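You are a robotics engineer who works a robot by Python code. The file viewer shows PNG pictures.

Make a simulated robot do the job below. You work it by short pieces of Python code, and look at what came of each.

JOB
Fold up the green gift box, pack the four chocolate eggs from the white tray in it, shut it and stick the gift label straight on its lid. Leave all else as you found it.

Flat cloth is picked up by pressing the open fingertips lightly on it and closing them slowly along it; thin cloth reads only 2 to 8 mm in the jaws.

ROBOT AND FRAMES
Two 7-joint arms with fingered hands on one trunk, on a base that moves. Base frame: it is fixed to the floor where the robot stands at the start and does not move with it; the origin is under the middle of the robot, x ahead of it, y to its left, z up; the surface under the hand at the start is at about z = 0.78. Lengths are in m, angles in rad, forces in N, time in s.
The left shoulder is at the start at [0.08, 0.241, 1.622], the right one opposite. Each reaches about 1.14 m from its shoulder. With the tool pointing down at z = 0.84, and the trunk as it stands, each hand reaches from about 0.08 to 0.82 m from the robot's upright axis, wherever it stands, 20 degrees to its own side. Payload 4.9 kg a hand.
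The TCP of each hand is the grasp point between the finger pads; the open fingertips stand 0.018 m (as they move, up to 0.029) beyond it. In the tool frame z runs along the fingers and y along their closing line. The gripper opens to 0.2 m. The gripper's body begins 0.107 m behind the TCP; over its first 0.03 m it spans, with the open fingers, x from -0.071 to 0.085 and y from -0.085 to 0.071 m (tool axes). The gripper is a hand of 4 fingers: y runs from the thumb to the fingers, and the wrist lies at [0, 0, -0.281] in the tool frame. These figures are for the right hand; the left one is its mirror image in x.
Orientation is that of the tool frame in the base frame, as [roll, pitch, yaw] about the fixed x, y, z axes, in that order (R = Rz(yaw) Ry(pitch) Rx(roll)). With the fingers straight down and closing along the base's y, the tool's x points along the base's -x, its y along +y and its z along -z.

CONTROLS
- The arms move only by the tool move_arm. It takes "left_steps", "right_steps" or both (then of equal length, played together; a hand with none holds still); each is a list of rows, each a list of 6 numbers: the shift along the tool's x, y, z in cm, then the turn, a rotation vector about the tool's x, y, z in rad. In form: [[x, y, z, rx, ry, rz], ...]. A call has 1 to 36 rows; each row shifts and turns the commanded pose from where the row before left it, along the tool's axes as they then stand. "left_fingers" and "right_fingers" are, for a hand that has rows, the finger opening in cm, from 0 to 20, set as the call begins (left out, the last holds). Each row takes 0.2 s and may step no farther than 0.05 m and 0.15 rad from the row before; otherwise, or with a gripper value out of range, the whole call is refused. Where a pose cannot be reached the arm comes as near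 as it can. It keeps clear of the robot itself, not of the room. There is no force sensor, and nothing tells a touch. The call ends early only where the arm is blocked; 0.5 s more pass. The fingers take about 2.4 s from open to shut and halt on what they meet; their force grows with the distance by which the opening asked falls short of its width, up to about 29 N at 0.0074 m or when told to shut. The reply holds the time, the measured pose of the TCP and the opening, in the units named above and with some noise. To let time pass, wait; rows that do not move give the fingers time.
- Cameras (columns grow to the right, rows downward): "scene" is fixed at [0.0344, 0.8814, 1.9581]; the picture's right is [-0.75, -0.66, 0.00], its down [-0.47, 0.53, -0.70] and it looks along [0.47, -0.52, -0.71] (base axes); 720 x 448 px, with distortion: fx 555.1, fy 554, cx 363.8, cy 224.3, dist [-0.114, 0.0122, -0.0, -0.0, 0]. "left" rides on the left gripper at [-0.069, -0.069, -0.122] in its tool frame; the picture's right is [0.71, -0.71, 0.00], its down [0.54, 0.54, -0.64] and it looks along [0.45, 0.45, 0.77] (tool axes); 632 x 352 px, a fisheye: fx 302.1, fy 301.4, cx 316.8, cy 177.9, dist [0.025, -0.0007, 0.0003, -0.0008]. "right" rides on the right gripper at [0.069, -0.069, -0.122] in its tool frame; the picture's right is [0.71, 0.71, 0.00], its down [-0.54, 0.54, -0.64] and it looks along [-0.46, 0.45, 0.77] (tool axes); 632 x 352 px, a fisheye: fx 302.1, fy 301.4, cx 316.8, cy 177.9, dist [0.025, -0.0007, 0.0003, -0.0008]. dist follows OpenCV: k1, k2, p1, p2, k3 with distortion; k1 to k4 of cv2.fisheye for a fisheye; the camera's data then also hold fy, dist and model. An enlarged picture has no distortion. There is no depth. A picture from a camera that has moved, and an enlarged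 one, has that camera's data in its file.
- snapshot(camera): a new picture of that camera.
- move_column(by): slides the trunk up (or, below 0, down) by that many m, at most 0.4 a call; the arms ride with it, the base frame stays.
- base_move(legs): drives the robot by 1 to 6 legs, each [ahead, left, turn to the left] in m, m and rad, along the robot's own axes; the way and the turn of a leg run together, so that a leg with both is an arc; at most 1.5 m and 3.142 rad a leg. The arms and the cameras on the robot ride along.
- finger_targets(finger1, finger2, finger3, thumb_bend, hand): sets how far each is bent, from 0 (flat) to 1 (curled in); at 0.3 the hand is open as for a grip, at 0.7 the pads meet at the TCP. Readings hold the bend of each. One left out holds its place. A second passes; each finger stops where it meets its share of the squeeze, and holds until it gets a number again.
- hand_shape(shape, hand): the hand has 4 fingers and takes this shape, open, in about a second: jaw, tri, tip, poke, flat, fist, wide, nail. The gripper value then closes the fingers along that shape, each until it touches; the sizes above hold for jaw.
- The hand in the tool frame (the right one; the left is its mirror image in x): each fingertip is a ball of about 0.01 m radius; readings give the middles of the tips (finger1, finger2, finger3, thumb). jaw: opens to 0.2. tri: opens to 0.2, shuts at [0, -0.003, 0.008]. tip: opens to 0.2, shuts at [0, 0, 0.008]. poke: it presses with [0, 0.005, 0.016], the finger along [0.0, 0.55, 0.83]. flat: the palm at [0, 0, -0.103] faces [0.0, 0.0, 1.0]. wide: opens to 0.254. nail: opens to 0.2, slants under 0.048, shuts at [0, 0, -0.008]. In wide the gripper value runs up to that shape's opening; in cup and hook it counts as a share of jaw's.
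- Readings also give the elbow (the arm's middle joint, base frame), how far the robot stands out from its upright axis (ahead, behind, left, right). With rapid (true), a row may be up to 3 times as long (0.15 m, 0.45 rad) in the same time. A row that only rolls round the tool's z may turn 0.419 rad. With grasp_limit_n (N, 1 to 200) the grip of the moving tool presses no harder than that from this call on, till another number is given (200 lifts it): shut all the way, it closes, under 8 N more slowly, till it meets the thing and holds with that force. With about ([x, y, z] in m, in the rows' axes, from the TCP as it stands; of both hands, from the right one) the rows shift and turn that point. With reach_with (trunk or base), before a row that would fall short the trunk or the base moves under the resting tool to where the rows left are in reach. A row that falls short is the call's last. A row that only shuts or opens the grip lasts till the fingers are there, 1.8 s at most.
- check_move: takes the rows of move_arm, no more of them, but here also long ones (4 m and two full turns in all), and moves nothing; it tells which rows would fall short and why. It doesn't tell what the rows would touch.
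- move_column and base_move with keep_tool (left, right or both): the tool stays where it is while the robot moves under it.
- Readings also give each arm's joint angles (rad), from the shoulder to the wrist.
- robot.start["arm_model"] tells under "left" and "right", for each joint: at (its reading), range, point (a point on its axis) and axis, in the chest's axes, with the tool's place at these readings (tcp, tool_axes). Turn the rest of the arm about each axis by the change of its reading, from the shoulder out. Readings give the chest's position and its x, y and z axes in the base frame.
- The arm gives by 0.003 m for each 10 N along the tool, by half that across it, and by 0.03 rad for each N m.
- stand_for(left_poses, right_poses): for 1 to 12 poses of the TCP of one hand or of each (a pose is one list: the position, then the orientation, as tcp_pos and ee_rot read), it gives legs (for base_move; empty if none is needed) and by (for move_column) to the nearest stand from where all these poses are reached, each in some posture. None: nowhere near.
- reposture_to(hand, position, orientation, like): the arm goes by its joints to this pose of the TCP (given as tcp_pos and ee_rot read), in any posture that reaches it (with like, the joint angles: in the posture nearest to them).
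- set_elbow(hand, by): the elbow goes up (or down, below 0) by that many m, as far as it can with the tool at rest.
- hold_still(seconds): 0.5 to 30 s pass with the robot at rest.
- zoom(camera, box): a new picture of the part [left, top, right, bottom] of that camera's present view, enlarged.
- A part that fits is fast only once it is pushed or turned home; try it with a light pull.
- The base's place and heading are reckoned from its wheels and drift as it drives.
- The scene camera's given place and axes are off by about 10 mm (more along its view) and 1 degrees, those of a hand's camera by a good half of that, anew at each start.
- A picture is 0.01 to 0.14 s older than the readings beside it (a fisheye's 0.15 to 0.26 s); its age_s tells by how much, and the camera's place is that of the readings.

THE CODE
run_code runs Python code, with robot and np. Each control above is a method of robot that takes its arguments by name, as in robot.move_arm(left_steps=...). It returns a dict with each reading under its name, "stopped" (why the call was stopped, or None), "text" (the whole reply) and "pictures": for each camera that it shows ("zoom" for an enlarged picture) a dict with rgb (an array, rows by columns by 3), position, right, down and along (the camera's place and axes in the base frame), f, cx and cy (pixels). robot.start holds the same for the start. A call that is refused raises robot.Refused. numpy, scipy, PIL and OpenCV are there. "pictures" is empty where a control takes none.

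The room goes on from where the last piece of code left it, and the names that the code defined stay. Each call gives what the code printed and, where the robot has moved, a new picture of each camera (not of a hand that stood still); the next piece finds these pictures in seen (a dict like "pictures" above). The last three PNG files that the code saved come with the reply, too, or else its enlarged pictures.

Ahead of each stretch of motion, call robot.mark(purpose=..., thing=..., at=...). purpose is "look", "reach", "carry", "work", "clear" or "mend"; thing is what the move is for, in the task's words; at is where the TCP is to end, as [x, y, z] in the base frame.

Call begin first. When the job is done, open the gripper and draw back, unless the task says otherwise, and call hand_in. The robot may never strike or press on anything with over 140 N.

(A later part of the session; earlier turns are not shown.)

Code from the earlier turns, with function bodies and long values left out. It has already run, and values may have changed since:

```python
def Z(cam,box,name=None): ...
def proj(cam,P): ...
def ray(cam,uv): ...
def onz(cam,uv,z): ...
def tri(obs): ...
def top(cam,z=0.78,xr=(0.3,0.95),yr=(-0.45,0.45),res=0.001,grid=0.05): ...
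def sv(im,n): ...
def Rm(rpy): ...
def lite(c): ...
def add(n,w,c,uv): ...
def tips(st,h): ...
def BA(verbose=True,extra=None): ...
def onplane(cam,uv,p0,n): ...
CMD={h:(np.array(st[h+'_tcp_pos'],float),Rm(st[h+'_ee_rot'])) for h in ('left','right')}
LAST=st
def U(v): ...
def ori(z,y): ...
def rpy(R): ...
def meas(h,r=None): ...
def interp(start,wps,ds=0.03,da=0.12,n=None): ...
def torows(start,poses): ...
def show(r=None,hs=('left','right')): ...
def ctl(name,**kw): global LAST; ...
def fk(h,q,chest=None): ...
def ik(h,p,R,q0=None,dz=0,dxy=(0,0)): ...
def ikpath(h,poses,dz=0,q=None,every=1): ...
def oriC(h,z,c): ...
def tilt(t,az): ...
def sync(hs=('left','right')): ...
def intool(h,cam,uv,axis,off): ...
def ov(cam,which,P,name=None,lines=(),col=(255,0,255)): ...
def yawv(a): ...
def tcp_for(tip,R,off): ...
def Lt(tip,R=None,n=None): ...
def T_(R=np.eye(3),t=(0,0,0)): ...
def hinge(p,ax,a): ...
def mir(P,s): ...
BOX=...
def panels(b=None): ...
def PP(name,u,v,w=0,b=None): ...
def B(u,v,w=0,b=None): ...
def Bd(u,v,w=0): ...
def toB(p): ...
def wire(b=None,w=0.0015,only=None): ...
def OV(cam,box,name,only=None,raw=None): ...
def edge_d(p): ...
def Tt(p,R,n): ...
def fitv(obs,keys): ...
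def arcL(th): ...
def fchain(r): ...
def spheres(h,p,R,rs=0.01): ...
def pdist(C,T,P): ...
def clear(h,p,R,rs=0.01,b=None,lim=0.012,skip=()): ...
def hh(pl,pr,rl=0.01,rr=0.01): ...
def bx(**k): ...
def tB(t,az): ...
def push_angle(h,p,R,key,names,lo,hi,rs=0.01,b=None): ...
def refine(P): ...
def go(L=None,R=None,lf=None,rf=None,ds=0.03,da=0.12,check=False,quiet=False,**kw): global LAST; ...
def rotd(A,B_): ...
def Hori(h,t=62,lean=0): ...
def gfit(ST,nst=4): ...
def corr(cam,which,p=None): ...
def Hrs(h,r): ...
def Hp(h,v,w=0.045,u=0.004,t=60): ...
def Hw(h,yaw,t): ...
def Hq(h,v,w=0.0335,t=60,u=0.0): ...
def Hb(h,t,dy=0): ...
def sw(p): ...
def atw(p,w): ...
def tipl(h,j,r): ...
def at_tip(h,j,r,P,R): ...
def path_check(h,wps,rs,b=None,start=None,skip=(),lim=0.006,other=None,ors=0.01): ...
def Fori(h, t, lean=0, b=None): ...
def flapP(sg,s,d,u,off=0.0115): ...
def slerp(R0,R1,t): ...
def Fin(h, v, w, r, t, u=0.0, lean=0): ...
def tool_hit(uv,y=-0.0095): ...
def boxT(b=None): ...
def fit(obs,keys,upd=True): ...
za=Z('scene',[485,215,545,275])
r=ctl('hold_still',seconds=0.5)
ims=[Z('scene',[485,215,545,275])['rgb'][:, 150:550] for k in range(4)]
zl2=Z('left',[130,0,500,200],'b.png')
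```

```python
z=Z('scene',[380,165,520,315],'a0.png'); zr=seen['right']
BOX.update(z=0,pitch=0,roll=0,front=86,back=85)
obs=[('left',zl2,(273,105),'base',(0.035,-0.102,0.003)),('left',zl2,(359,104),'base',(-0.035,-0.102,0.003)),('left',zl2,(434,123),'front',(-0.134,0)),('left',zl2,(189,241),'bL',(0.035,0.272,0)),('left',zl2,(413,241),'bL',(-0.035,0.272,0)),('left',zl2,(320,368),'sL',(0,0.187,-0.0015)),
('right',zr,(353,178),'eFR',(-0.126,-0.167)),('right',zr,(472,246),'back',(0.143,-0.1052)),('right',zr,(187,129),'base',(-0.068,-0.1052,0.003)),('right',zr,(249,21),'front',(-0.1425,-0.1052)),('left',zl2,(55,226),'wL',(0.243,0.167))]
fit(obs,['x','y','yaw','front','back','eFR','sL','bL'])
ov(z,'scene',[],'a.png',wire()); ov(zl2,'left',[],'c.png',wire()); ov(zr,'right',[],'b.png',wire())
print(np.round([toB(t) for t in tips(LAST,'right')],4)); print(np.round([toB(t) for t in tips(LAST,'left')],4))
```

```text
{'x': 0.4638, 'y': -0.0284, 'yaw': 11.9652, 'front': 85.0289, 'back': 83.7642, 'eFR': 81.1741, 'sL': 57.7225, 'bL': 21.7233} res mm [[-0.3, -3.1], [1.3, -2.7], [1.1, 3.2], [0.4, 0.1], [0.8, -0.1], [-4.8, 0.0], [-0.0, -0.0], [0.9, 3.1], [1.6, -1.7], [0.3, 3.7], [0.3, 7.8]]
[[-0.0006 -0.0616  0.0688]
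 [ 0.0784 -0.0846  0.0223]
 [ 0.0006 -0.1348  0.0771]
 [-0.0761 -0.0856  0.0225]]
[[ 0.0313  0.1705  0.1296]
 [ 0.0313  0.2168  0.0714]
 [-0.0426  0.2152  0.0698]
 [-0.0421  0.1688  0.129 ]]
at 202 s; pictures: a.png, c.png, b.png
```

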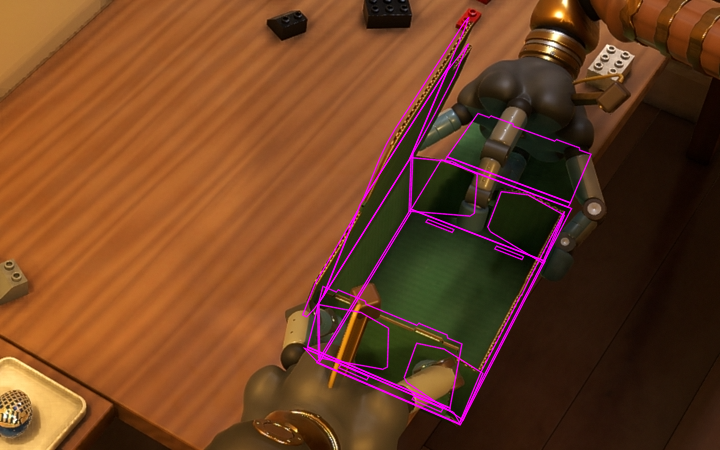

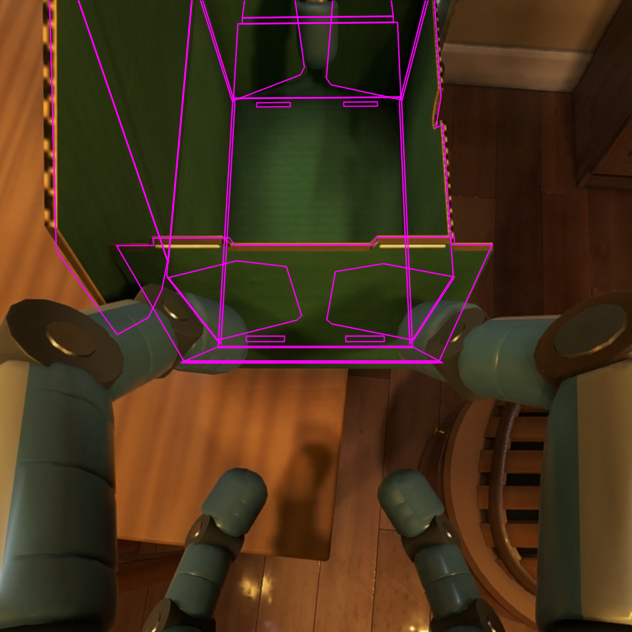

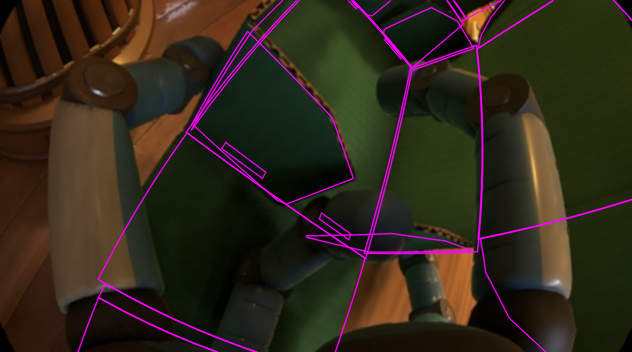

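```python
BOX.update(x=0.4635,y=-0.0265,yaw=12.2,lid=15.5,eFL=100,eBL=100,eBR=75)
RF_=0.0525
pts=((0.146,0.135,51,1),(0.12,0.137,49,2),(0.096,0.134,46,3),(0.076,0.125,40,4),(0.061,0.112,33,5),(0.053,0.096,24,6),(0.050,0.08,16,6),(0.049,0.066,9,6),(0.049,0.054,4,6))
LwA=[Fin('left',v,w,RF_,t,u=-0.002,lean=le)+(1,) for v,w,t,le in pts]
q=None
for w in LwA+[(B(-0.002,0.096,0.053),Fori('left',2,6)),(B(-0.002,0.106,0.045),Fori('left',0,6))]:
    q,e1,_,el=ik('left',w[0],w[1],q)
    print(np.round(toB(w[0]),3),np.round(q,2),np.round([toB(w[0]+w[1]@tipl('left',j,RF_)) for j in (0,1)],3).tolist(),clear('left',w[0],w[1],RF_,bx(sL=90),0.012,skip=('bL','aL','sL','eFL','eBL')),hh(w[:2],meas('right'),RF_,[0.05,0.08,0.01,0.075]))
go(L=LwA,check=True)
```

```text
[-0.002  0.176  0.111] [ 0.2  -0.11  0.08  1.84  0.91 -1.71  0.86] [[0.035, 0.146, 0.136], [0.036, 0.193, 0.078]] {'wL': (3, 'f1.1')} (202, 'f4.2', 'f1.2')
[-0.001  0.151  0.114] [ 0.17 -0.12  0.04  1.87  0.86 -1.66  0.9 ] [[0.035, 0.12, 0.138], [0.037, 0.169, 0.082]] {'wL': (0, 'f1.0')} (178, 'f4.2', 'f1.2')
[-0.001  0.128  0.113] [ 0.14 -0.12 -0.    1.9   0.79 -1.62  0.95] [[0.035, 0.096, 0.136], [0.038, 0.148, 0.083]] {'lid': (12, 'f1.1'), 'wL': (-1, 'f1.0')} (155, 'f4.2', 'f1.2')
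[-0.001  0.11   0.107] [ 0.09 -0.11 -0.05  1.93  0.67 -1.59  1.03] [[0.035, 0.076, 0.128], [0.038, 0.133, 0.08]] {'lid': (2, 'f1.0'), 'wL': (1, 'f1.0')} (133, 'f4.2', 'f1.2')
[-0.001  0.097  0.099] [ 0.04 -0.1  -0.1   1.94  0.52 -1.59  1.11] [[0.035, 0.061, 0.115], [0.039, 0.123, 0.075]] {'lid': (4, 'f1.0'), 'wL': (7, 'f1.0')} (115, 'f4.2', 'f1.2')
[-0.001  0.09   0.088] [-0.01 -0.08 -0.16  1.94  0.34 -1.61  1.2 ] [[0.035, 0.053, 0.1], [0.038, 0.121, 0.07]] {'lid': (7, 'f1.0'), 'wL': (9, 'f2.0')} (104, 'f4.2', 'f1.2')
[-0.002  0.088  0.078] [-0.06 -0.05 -0.2   1.91  0.19 -1.65  1.28] [[0.035, 0.05, 0.084], [0.037, 0.121, 0.064]] {'lid': (10, 'f1.0'), 'tuck': (11, 'lobe'), 'wL': (11, 'f2.0')} (99, 'f4.2', 'f1.2')
[-0.002  0.087  0.068] [-0.09 -0.01 -0.24  1.87  0.08 -1.69  1.34] [[0.035, 0.049, 0.07], [0.036, 0.122, 0.058]] {'lid': (12, 'f1.0')} (97, 'f1.1', 'f1.2')
[-0.003  0.087  0.06 ] [-0.12  0.02 -0.27  1.83  0.   -1.72  1.38] [[0.035, 0.049, 0.058], [0.035, 0.123, 0.053]] {'front': (11, 'f4.1')} (93, 'f1.1', 'f1.2')
[-0.002  0.096  0.053] [-0.12  0.02 -0.27  1.82 -0.03 -1.73  1.38] [[0.036, 0.059, 0.05], [0.036, 0.133, 0.047]] {'front': (9, 'f4.1')} (92, 'cam', 'f1.1')
[-0.002  0.106  0.045] [-0.12  0.01 -0.27  1.8  -0.06 -1.73  1.37] [[0.036, 0.069, 0.041], [0.036, 0.143, 0.041]] {'front': (6, 'f4.0')} (87, 'cam', 'f1.1')
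10 rows; every row is in reach
left fingertips at the last pose, as now bent (base frame): [[0.485, 0.029, 0.835], [0.47, 0.1, 0.831], [0.398, 0.086, 0.822], [0.413, 0.013, 0.827]]
at 202 s; pictures: scene
```

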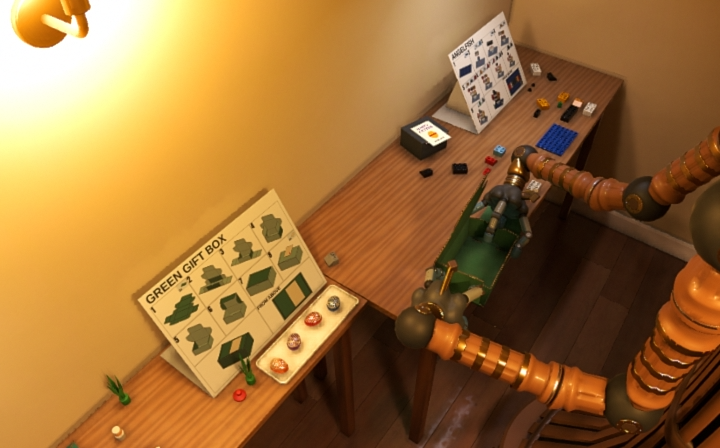

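```python
us=(-0.009,-0.010,-0.010,-0.009,-0.007,-0.004,-0.002,-0.001,0.0)
LwA=[Fin('left',v,w,RF_,t,u=u,lean=min(le+1,5.5))+(1,) for (v,w,t,le),u in zip(pts,us)]
print([clear('left',w[0],w[1],RF_,bx(sL=90),0.006,skip=('bL','aL','sL','eFL','eBL')) for w in LwA])
robot.mark(purpose='work',thing='left side wall of the green gift box: roll the inner wall over the ears',at=B(0,0.106,0.045).tolist())
r=go(L=LwA,grasp_limit_n=10); show(r,('right',))
z=Z('scene',[380,165,520,315],'a0.png'); zr=Z('right',[300,0,560,130],'b.png')
```

```text
[{}, {}, {}, {}, {}, {}, {}, {}, {}]
left tcp [0.4422 0.0586 0.8371] err mm [-2.5  0.6 -0.9] rot err [ 0.002 -0.004 -0.001] w 0.0867 q [-0.115, 0.007, -0.267, 1.84, 0.002, -1.723, 1.377]
   tips [[-0.0525, -0.0002, 0.0077], [0.0, 0.0524, 0.0074], [0.0526, 0.0004, 0.0086], [0.0004, -0.0532, 0.0088]]
t 204.7 stopped None
right tcp [ 0.4819 -0.1186  0.8044] err mm [-1.8  1.1  3.9] rot err [-0.019 -0.     0.006] w 0.076 q [-0.026, 0.323, 0.382, 0.998, 0.834, -1.901, -0.499]
   tips [[0.0517, 0.0008, 0.0084], [-0.0004, 0.0796, 0.0067], [0.0271, 0.0006, -0.061], [-0.0001, -0.0749, 0.0085]]
t 204.7 stopped None
at 205 s; pictures: scene, left, a0.png, b.png
```

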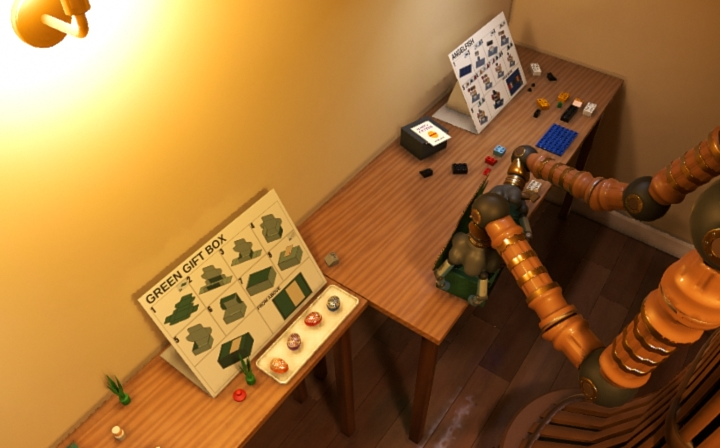

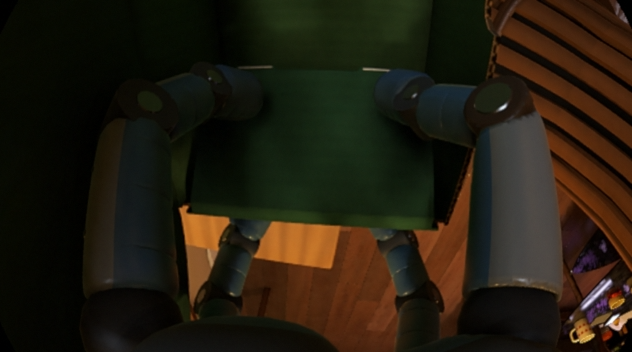

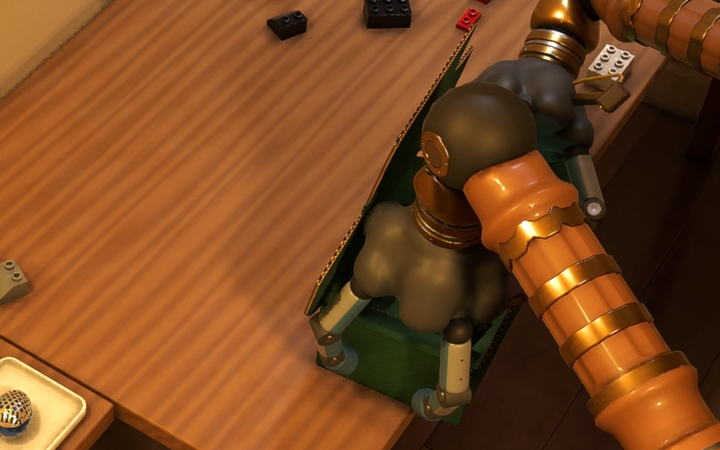

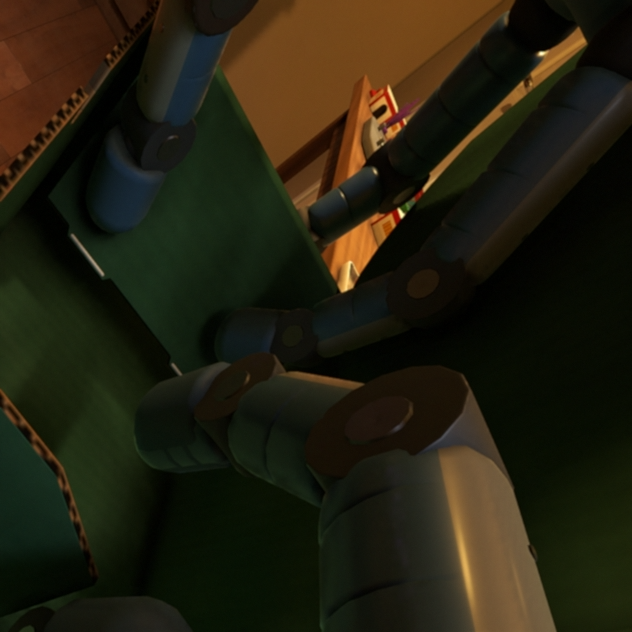

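```python
def br(im,g=0.55): return (255*(np.asarray(im)/255.)**g).astype(np.uint8)
zl=Z('left',[150,30,500,260]); sv(br(zl['rgb']),'a.png')
BOX.update(sL=90,aL=65,bL=65); c=dict(zl); c['rgb']=br(zl['rgb']); ov(c,'left',[],'b.png',wire(only=('base','sL','aL','bL','front','back')))
print(np.round([toB(t) for t in tips(LAST,'left')],4))
```

```text
[[ 0.0344  0.0499  0.0572]
 [ 0.0351  0.1241  0.0524]
 [-0.0384  0.1245  0.0438]
 [-0.04    0.0499  0.0486]]
at 205 s; pictures: a.png, b.png
```

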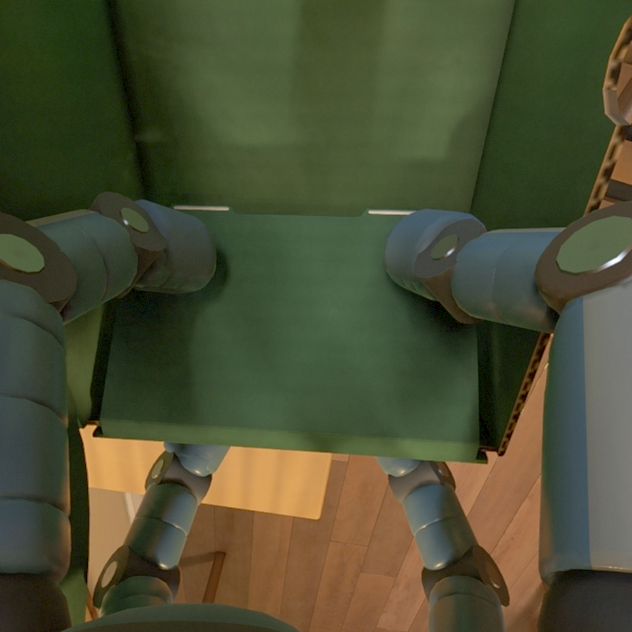

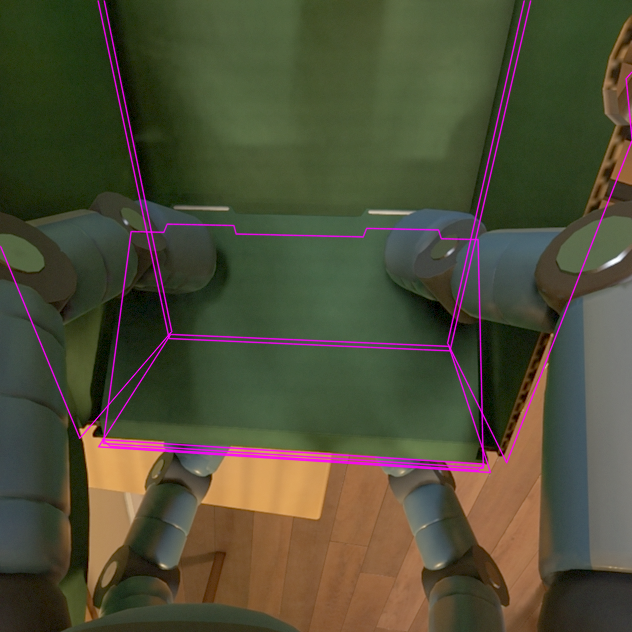

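```python
r=go(L=[(B(0.002,0.096,0.051),Fori('left',2,5),2)],lf=5.6); print(np.round([toB(t) for t in tips(LAST,'left')],4))
r=go(L=[(B(0.002,0.1045,0.042),Fori('left',0,5),2),(B(0.002,0.1045,0.042),Fori('left',0,5),2)],lf=1.2); print(np.round([toB(t) for t in tips(LAST,'left')],4)); print(r['text'][-400:])
zl=Z('left',[150,30,500,260]); sv(br(zl['rgb']),'a.png'); zr=Z('right',[300,0,560,130]); sv(br(zr['rgb']),'b.png'); z=Z('scene',[420,245,510,320]); sv(br(z['rgb'],0.7),'c.png')
```

```text
left tcp [0.4414 0.0668 0.8289] err mm [-3.8 -1.  -0.6] rot err [-0.    -0.004 -0.004] w 0.0726 q [-0.113, 0.009, -0.265, 1.819, -0.021, -1.728, 1.368]
   tips [[-0.0418, -0.0007, 0.0072], [-0.0006, 0.0406, 0.0056], [0.041, 0.0006, 0.0057], [0.0004, -0.0457, 0.0076]]
t 205.6 stopped None
[[ 0.0275  0.0655  0.047 ]
 [ 0.0278  0.1238  0.0465]
 [-0.0296  0.1252  0.0411]
 [-0.0339  0.0637  0.041 ]]
left tcp [0.4412 0.0728 0.8196] err mm [-2.2 -3.3 -0.9] rot err [-0.006 -0.002 -0.008] w 0.0568 q [-0.113, 0.016, -0.267, 1.792, -0.04, -1.73, 1.365]
   tips [[-0.034, -0.0012, 0.0058], [0.0003, 0.0258, 0.0033], [0.0277, 0.0005, 0.0035], [0.0002, -0.036, 0.0071]]
t 206.9 stopped None
[[ 0.0226  0.0767  0.0375]
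 [ 0.0176  0.1201  0.0393]
 [-0.0195  0.1218  0.0358]
 [-0.0259  0.0766  0.0319]]
, 0.382, 0.997, 0.836, -1.899, -0.499]
right_elbow: [0.1686, -0.2492, 1.0794]
left joints allow a turn about the tool's z of: [4.363, -1.571]
trunk travel left (down, up): [-0.509, 0.331]
robot x, y, heading: [-0.0919, 0.0016, -0.001]
stands out: [0.694, 0.3, 0.326, 0.426]
chest position: [-0.087, -0.0023, 1.4916]
chest axes: [[1.0, -0.0014, -0.0025], [0.0014, 1.0, 0.0009], [0.0025, -0.0009, 1.0]]
at 207 s; pictures: scene, left, a.png, b.png, c.png
```

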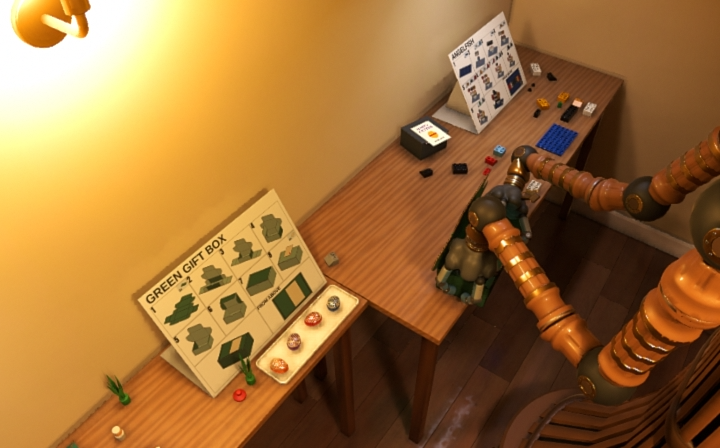

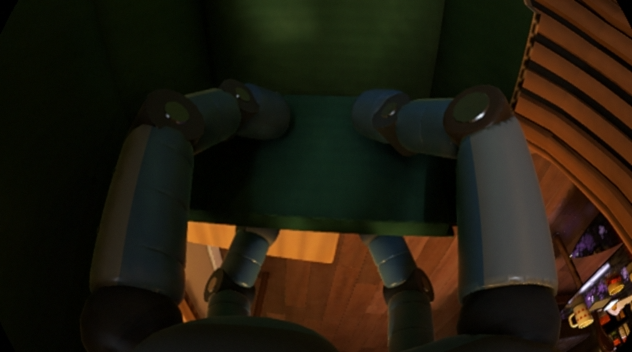

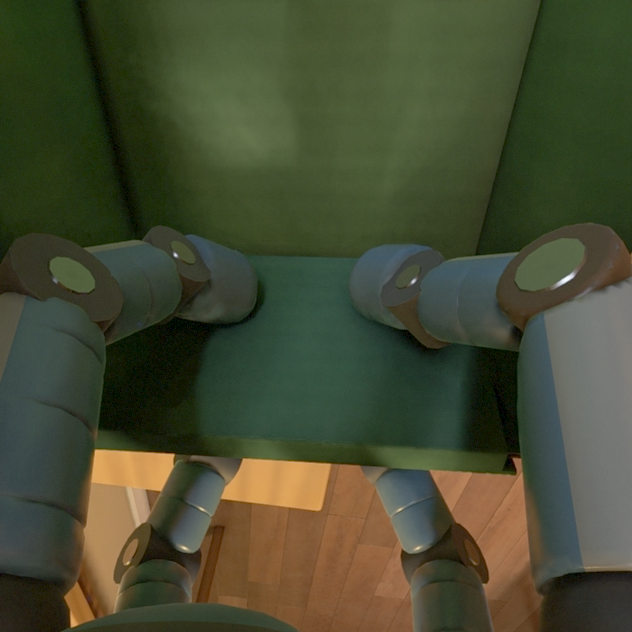

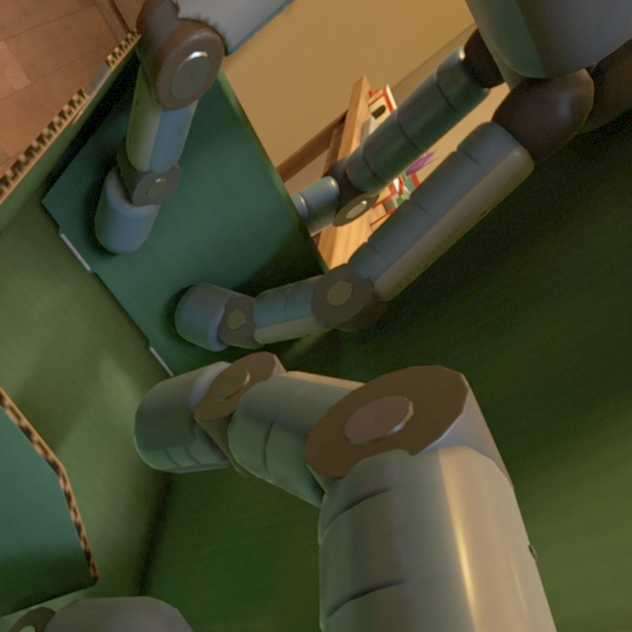

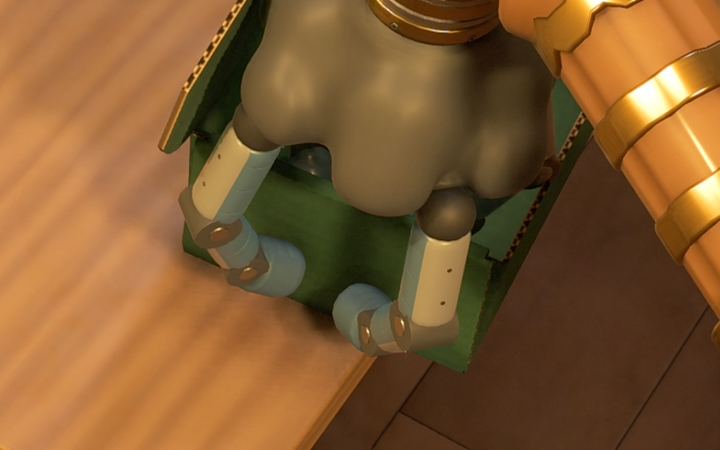

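```python
r=go(L=[CMD['left']+(3,)],lf=1.0,grasp_limit_n=18); print(np.round([toB(t) for t in tips(LAST,'left')],4)); print([l for l in r['text'].split('\n') if ':' not in l[:40] or 'click' in l])
zl=Z('left',[150,30,500,260]); sv(br(zl['rgb']),'a.png'); zr=Z('right',[300,0,560,130]); sv(br(zr['rgb']),'b.png'); z=Z('scene',[420,245,510,320]); sv(br(z['rgb'],0.7),'c.png')
```

```text
left tcp [0.4411 0.0758 0.8184] err mm [-2.3 -0.3 -2.1] rot err [-0.002 -0.001 -0.006] w 0.047 q [-0.113, 0.012, -0.267, 1.792, -0.045, -1.726, 1.363]
   tips [[-0.0223, -0.0013, 0.0034], [0.001, 0.0189, 0.0009], [0.0183, 0.0007, 0.0002], [0.0, -0.025, 0.0035]]
t 208.0 stopped None
[[ 0.0147  0.0879  0.0379]
 [ 0.0125  0.1187  0.0401]
 [-0.0126  0.1182  0.0386]
 [-0.0177  0.0871  0.0349]]
["left joints allow a turn about the tool's z of: [4.363, -1.571]"]
at 208 s; pictures: scene, left, a.png, b.png, c.png
```

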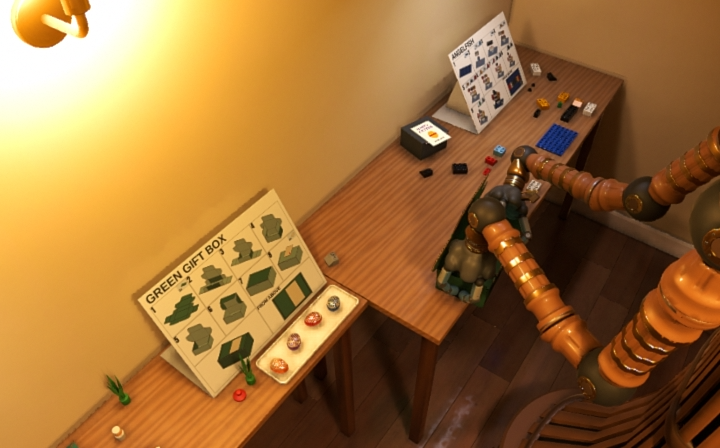

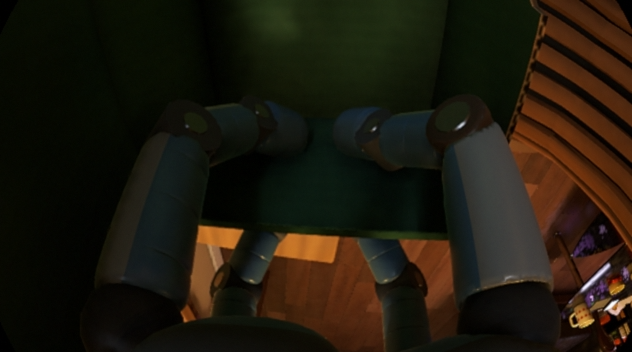

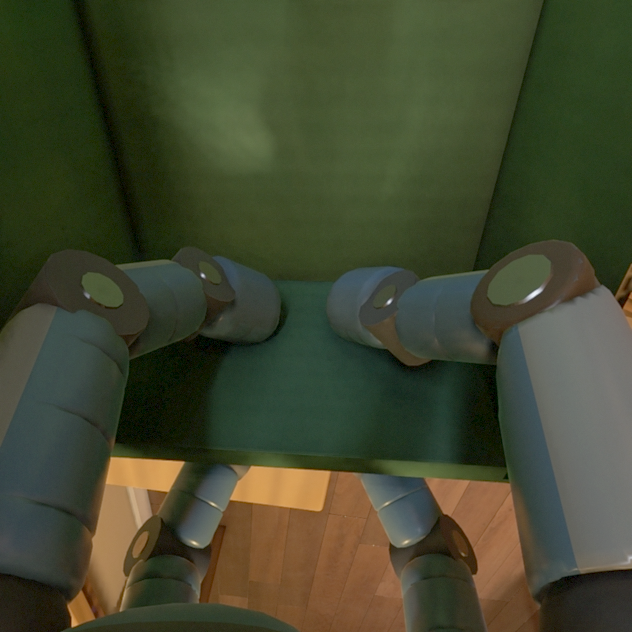

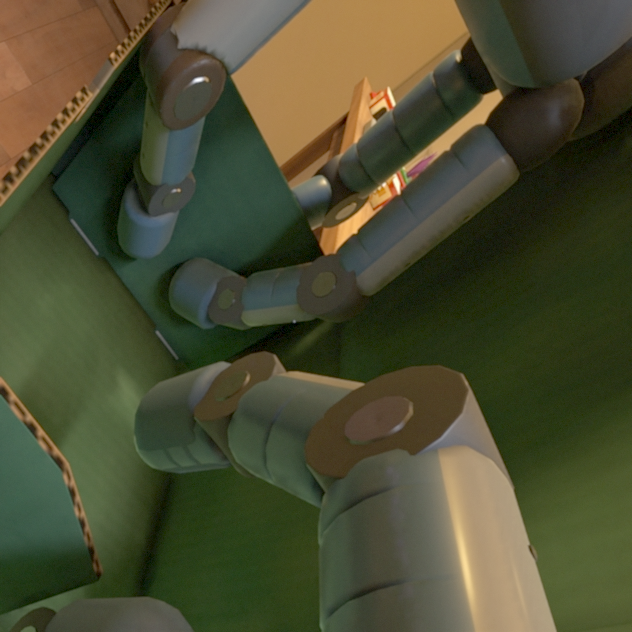

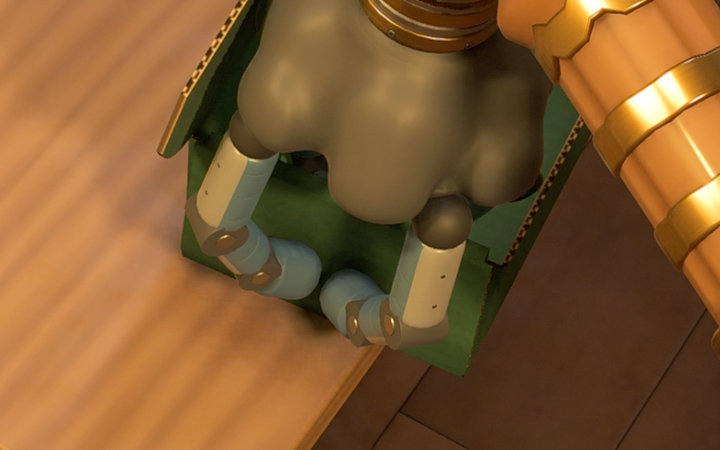

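```python
print(r['text']); print([k for k in r if k not in ('pictures',)])
zr=Z('right',[315,5,400,90]); sv(br(zr['rgb']),'b.png')
BOX.update(sL=90,aL=90,bL=90); c=dict(zr); c['rgb']=br(zr['rgb']); ov(c,'right',[],'c.png',wire(only=('bL','slotL0','slotL1')))
```

```text
t: 208.0
left_tcp_pos: [0.4411, 0.0758, 0.8184]
left_ee_rot: [3.081, 0.064, 2.561]
left_grip_width: 0.047
left_shape: jaw
left_bend: [0.66, 0.7, 0.7, 0.61]
left_fingertips: [[-0.0223, -0.0013, 0.0034], [0.001, 0.0189, 0.0009], [0.0183, 0.0007, 0.0002], [0.0, -0.025, 0.0035]]
left_joint angles: [-0.113, 0.012, -0.267, 1.792, -0.045, -1.726, 1.363]
left_elbow: [0.0341, 0.2252, 1.0456]
right_tcp_pos: [0.4827, -0.1174, 0.8035]
right_ee_rot: [-3.137, -1.116, 1.794]
right_grip_width: 0.076
right_shape: fingers
right_bend: [0.53, 0.42, 1.0, 0.44]
right_fingertips: [[0.0517, 0.0008, 0.0084], [-0.0004, 0.0796, 0.0067], [0.0271, 0.0006, -0.061], [-0.0001, -0.0749, 0.0085]]
right_joint angles: [-0.028, 0.323, 0.382, 0.998, 0.836, -1.899, -0.501]
right_elbow: [0.1686, -0.2492, 1.0794]
left joints allow a turn about the tool's z of: [4.363, -1.571]
trunk travel left (down, up): [-0.509, 0.331]
robot x, y, heading: [-0.092, 0.0017, -0.001]
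stands out: [0.694, 0.3, 0.327, 0.425]
chest position: [-0.0884, -0.0002, 1.4918]
chest axes: [[1.0, -0.0009, -0.0028], [0.0009, 1.0, 0.0003], [0.0028, -0.0003, 1.0]]
['stopped', 'text', 't', 'left_tcp_pos', 'left_ee_rot', 'left_grip_width', 'left_shape', 'left_bend', 'left_fingertips', 'left_joint angles', 'left_elbow', 'right_tcp_pos', 'right_ee_rot', 'right_grip_width', 'right_shape', 'right_bend', 'right_fingertips', 'right_joint angles', 'right_elbow', "left joints allow a turn about the tool's z of", 'trunk travel left (down, up)', 'robot x, y, heading', 'stands out', 'chest position', 'chest axes']
at 208 s; pictures: b.png, c.png
```

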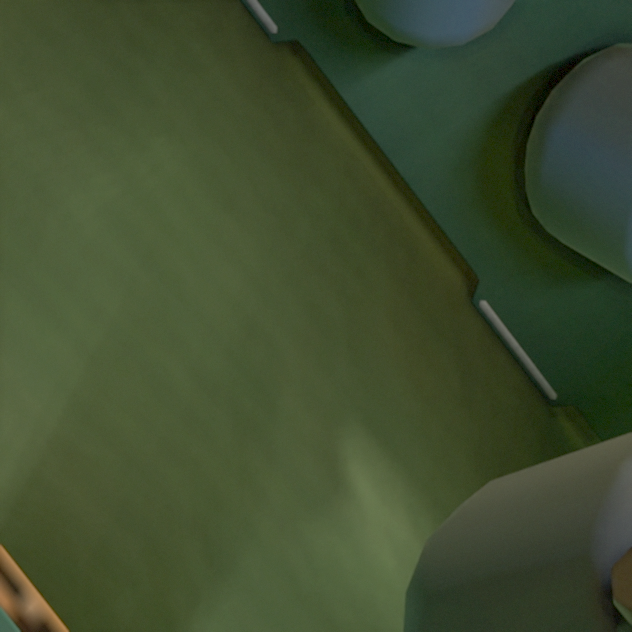

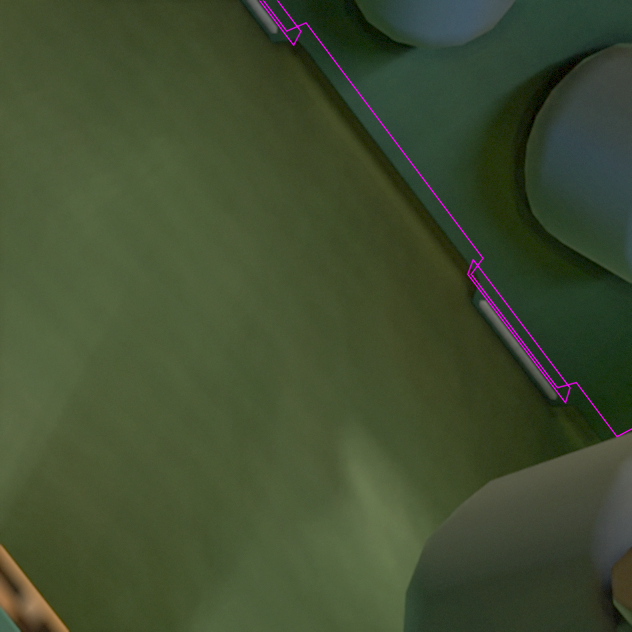

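```python
r=go(L=[CMD['left']+(2,),(B(0.002,0.1045,0.034),Fori('left',0,5),2)],lf=0,grasp_limit_n=27); print(np.round([toB(t) for t in tips(LAST,'left')],4)); print([k for k in r if 'click' in k or 'sound' in k or 'hear' in k], 'click' in r['text'])
zr=Z('right',[300,0,420,110]); sv(br(zr['rgb']),'b.png'); zl=Z('left',[150,30,500,260]); sv(br(zl['rgb']),'a.png')
```

```text
left tcp [0.442  0.0764 0.8162] err mm [-1.4  0.3  3.7] rot err [ 0.008 -0.004 -0.005] w 0.0406 q [-0.113, 0.012, -0.267, 1.784, -0.052, -1.719, 1.367]
   tips [[-0.0154, -0.0023, 0.0006], [0.0017, 0.0138, -0.001], [0.0131, 0.0022, -0.0011], [-0.0002, -0.0173, 0.0007]]
t 209.7 stopped None
[[ 0.01    0.0926  0.0379]
 [ 0.0092  0.116   0.0396]
 [-0.007   0.116   0.0382]
 [-0.0113  0.0928  0.0358]]
[] False
at 210 s; pictures: scene, left, b.png, a.png
```

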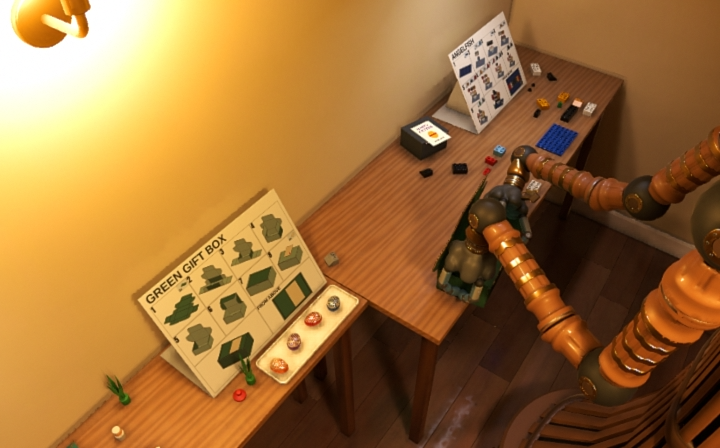

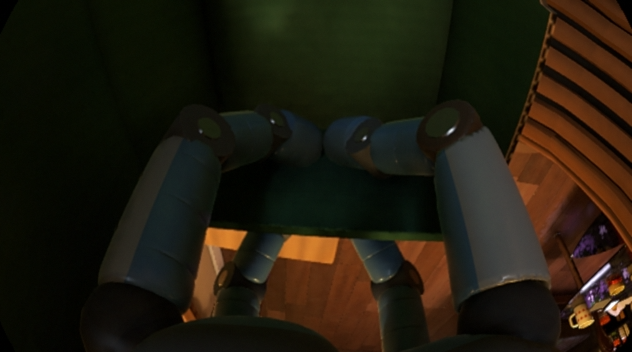

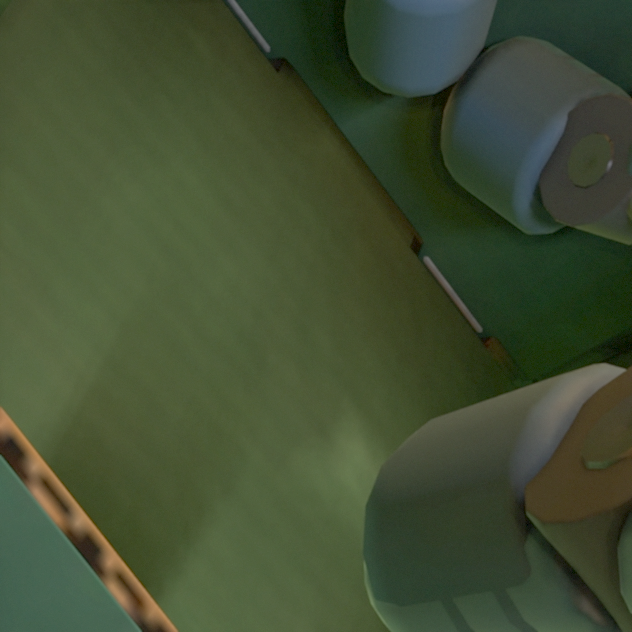

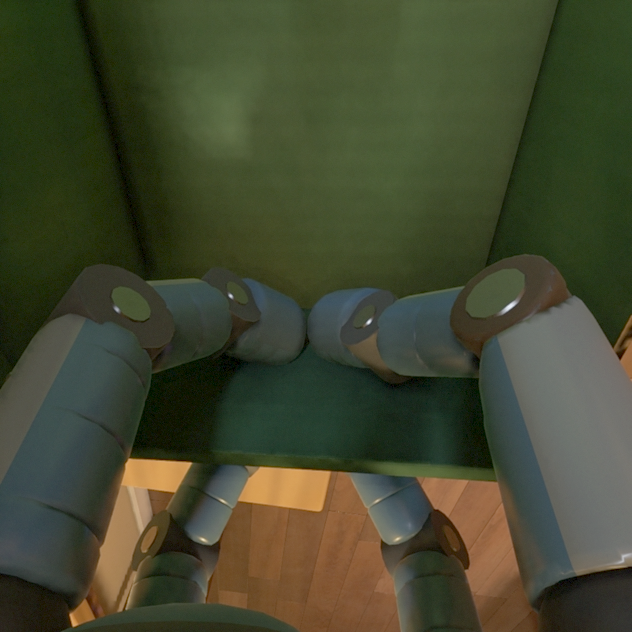

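```python
r=go(L=[(B(0.002,0.1045,0.023),Fori('left',0,5),3)]); print(np.round([toB(t) for t in tips(LAST,'left')],4)); print('click' in r['text'], r['text'][-200:])
zr=Z('right',[300,0,420,110]); sv(br(zr['rgb']),'b.png'); zr2=Z('right',[370,0,470,100]); sv(br(zr2['rgb']),'c.png'); z=Z('scene',[420,245,510,320]); sv(br(z['rgb'],0.7),'a.png')
```

```text
left tcp [0.4431 0.0762 0.81  ] err mm [-0.3  0.1  8.5] rot err [ 0.005 -0.006 -0.004] w 0.0406 q [-0.115, 0.016, -0.267, 1.766, -0.054, -1.702, 1.37]
   tips [[-0.0125, -0.0049, -0.0006], [0.0036, 0.0148, -0.001], [0.013, 0.0034, -0.0012], [0.0, -0.0156, 0.0005]]
t 210.8 stopped None
[[ 0.007   0.0924  0.0326]
 [ 0.0096  0.1177  0.0333]
 [-0.0051  0.1163  0.0321]
 [-0.0092  0.0937  0.0299]]
False heading: [-0.0919, 0.0017, -0.001]
stands out: [0.694, 0.3, 0.327, 0.426]
chest position: [-0.091, -0.0004, 1.4909]
chest axes: [[1.0, -0.0011, -0.0009], [0.0011, 1.0, 0.0004], [0.0009, -0.0004, 1.0]]
at 211 s; pictures: scene, left, b.png, c.png, a.png
```

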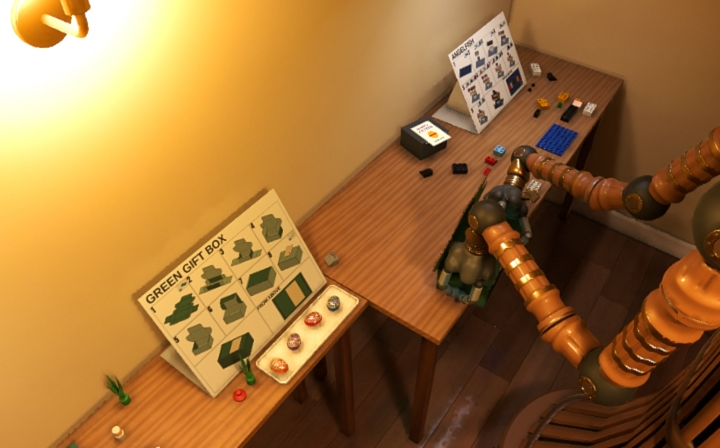

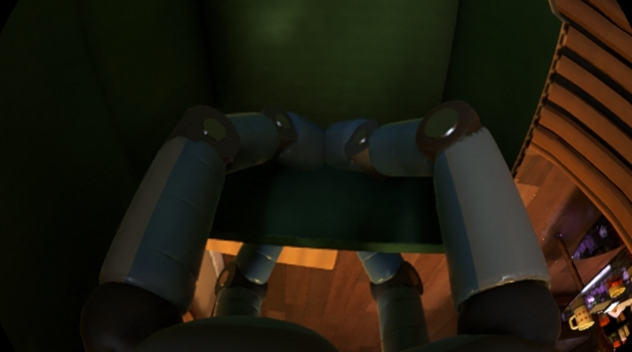

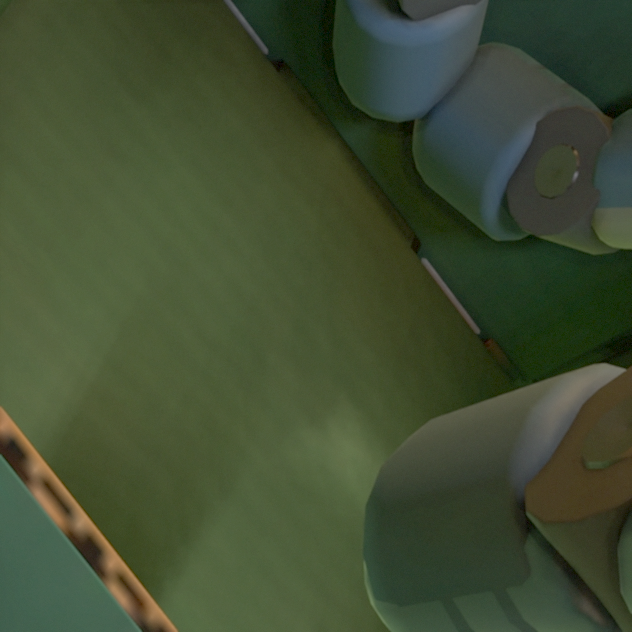

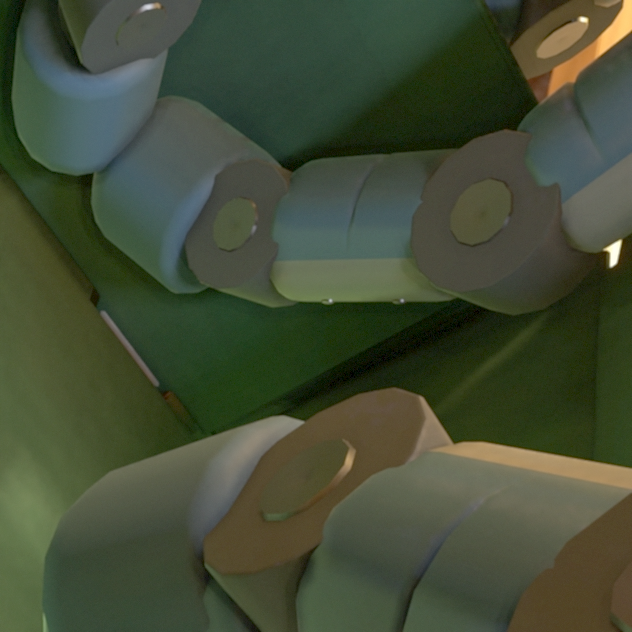

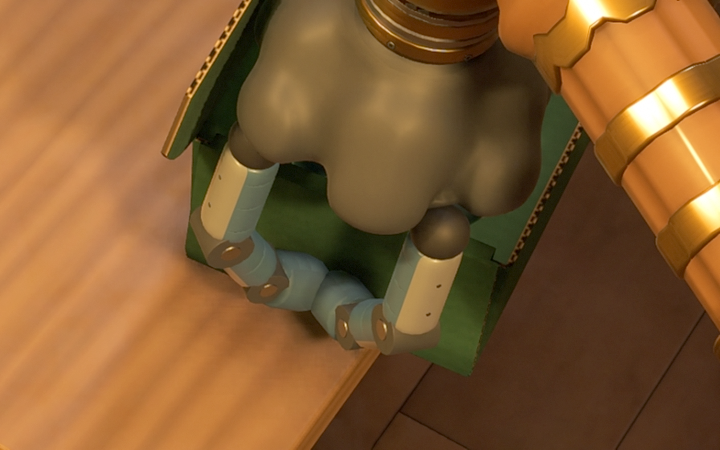

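```python
za=Z('scene',[462,268,502,308]); sv(br(za['rgb'],0.6),'a.png')
zb=Z('left',[400,190,500,290]); sv(br(zb['rgb'],0.5),'b.png')
zc=Z('right',[365,35,405,75]); sv(br(zc['rgb'],0.5),'c.png')
```

```text
at 211 s; pictures: a.png, b.png, c.png
```

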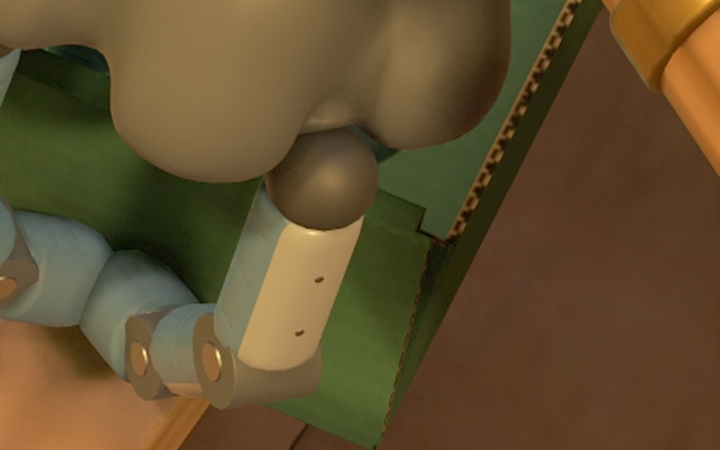

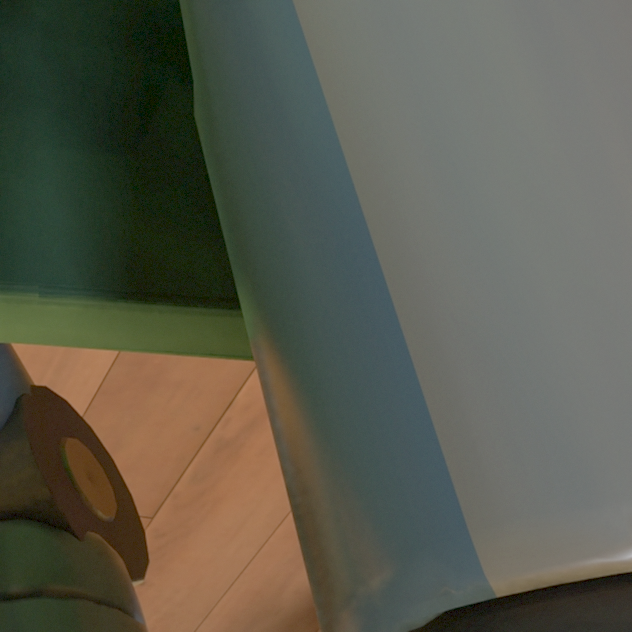

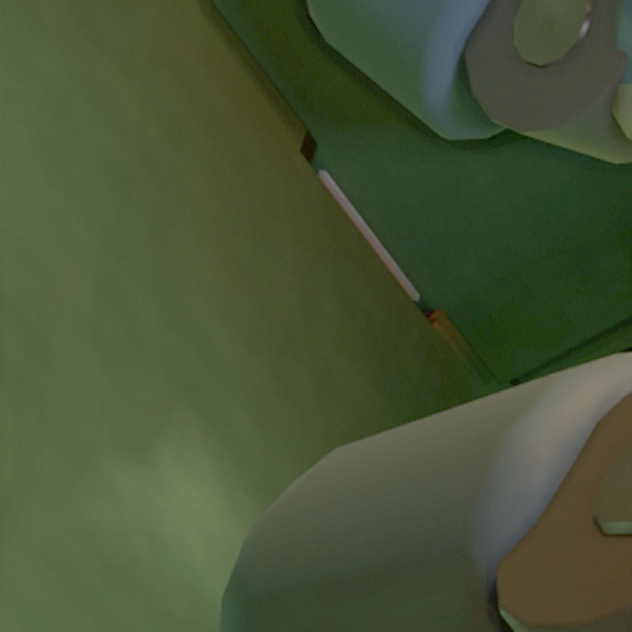

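```python
r=go(L=[(B(0.002,0.1045,0.030),Fori('left',0,5),1),(B(0.002,0.1045,0.030),Fori('left',0,5),2)],lf=3.6); print(np.round([toB(t) for t in tips(LAST,'left')],4)); print('click' in r['text'])
zr=Z('right',[300,0,420,110]); sv(br(zr['rgb']),'b.png'); zl=Z('left',[150,30,500,260]); sv(br(zl['rgb']),'a.png')
```

```text
left tcp [0.4418 0.0756 0.8103] err mm [-1.6 -0.5  1.8] rot err [ 0.005 -0.005 -0.005] w 0.04 q [-0.115, 0.014, -0.267, 1.77, -0.052, -1.709, 1.37]
   tips [[-0.0132, -0.0039, -0.0009], [0.003, 0.0136, -0.0005], [0.0137, 0.0031, -0.0015], [-0.0003, -0.0171, 0.0008]]
t 211.9 stopped None
[[ 0.0068  0.0923  0.0333]
 [ 0.0078  0.1161  0.033 ]
 [-0.0072  0.1163  0.0326]
 [-0.0114  0.0921  0.0299]]
False
at 212 s; pictures: scene, b.png, a.png
```

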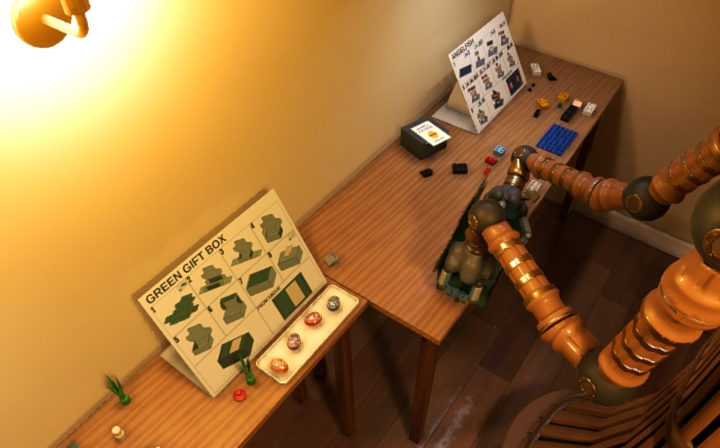

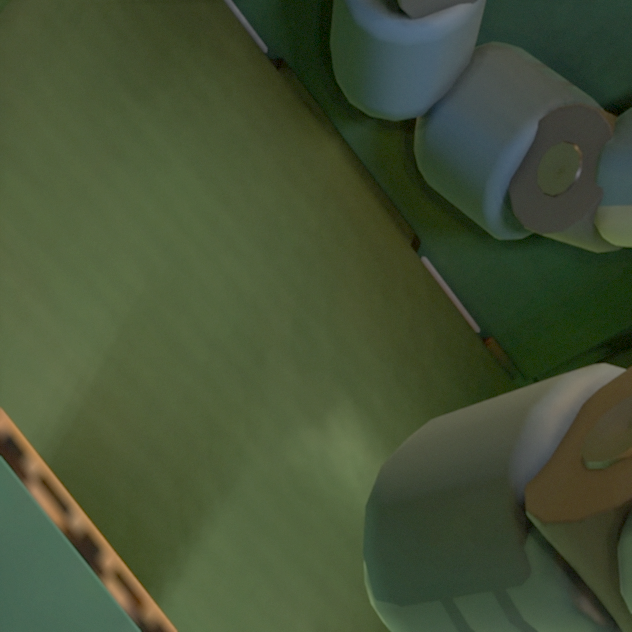

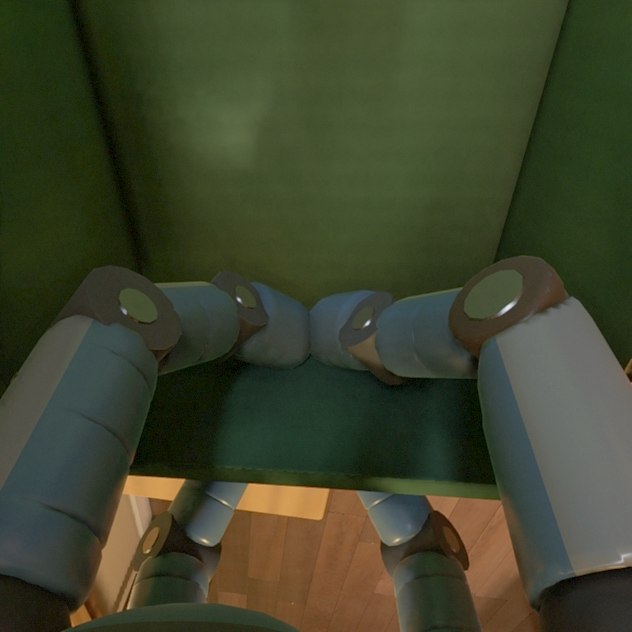

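```python
r=go(L=[(B(0.002,0.1045,0.032),Fori('left',0,5),1),(B(0.002,0.1045,0.032),Fori('left',0,5),1)],lf=6); print(np.round([toB(t) for t in tips(LAST,'left')],4)); print('click' in r['text'])
zr=Z('right',[300,0,420,110]); sv(br(zr['rgb']),'b.png'); zl=Z('left',[150,30,500,260]); sv(br(zl['rgb']),'a.png')
```

```text
left tcp [0.4411 0.0759 0.8084] err mm [-2.3 -0.2 -2.1] rot err [ 0.003 -0.    -0.005] w 0.0506 q [-0.115, 0.012, -0.267, 1.77, -0.052, -1.707, 1.368]
   tips [[-0.0201, -0.0041, -0.0001], [0.0032, 0.0209, 0.0012], [0.0205, 0.0031, 0.0003], [-0.0006, -0.0238, 0.0023]]
t 212.8 stopped None
[[ 0.0109  0.0876  0.0309]
 [ 0.0124  0.1218  0.0299]
 [-0.0124  0.1216  0.0286]
 [-0.0165  0.0877  0.0261]]
False
at 213 s; pictures: scene, left, b.png, a.png
```

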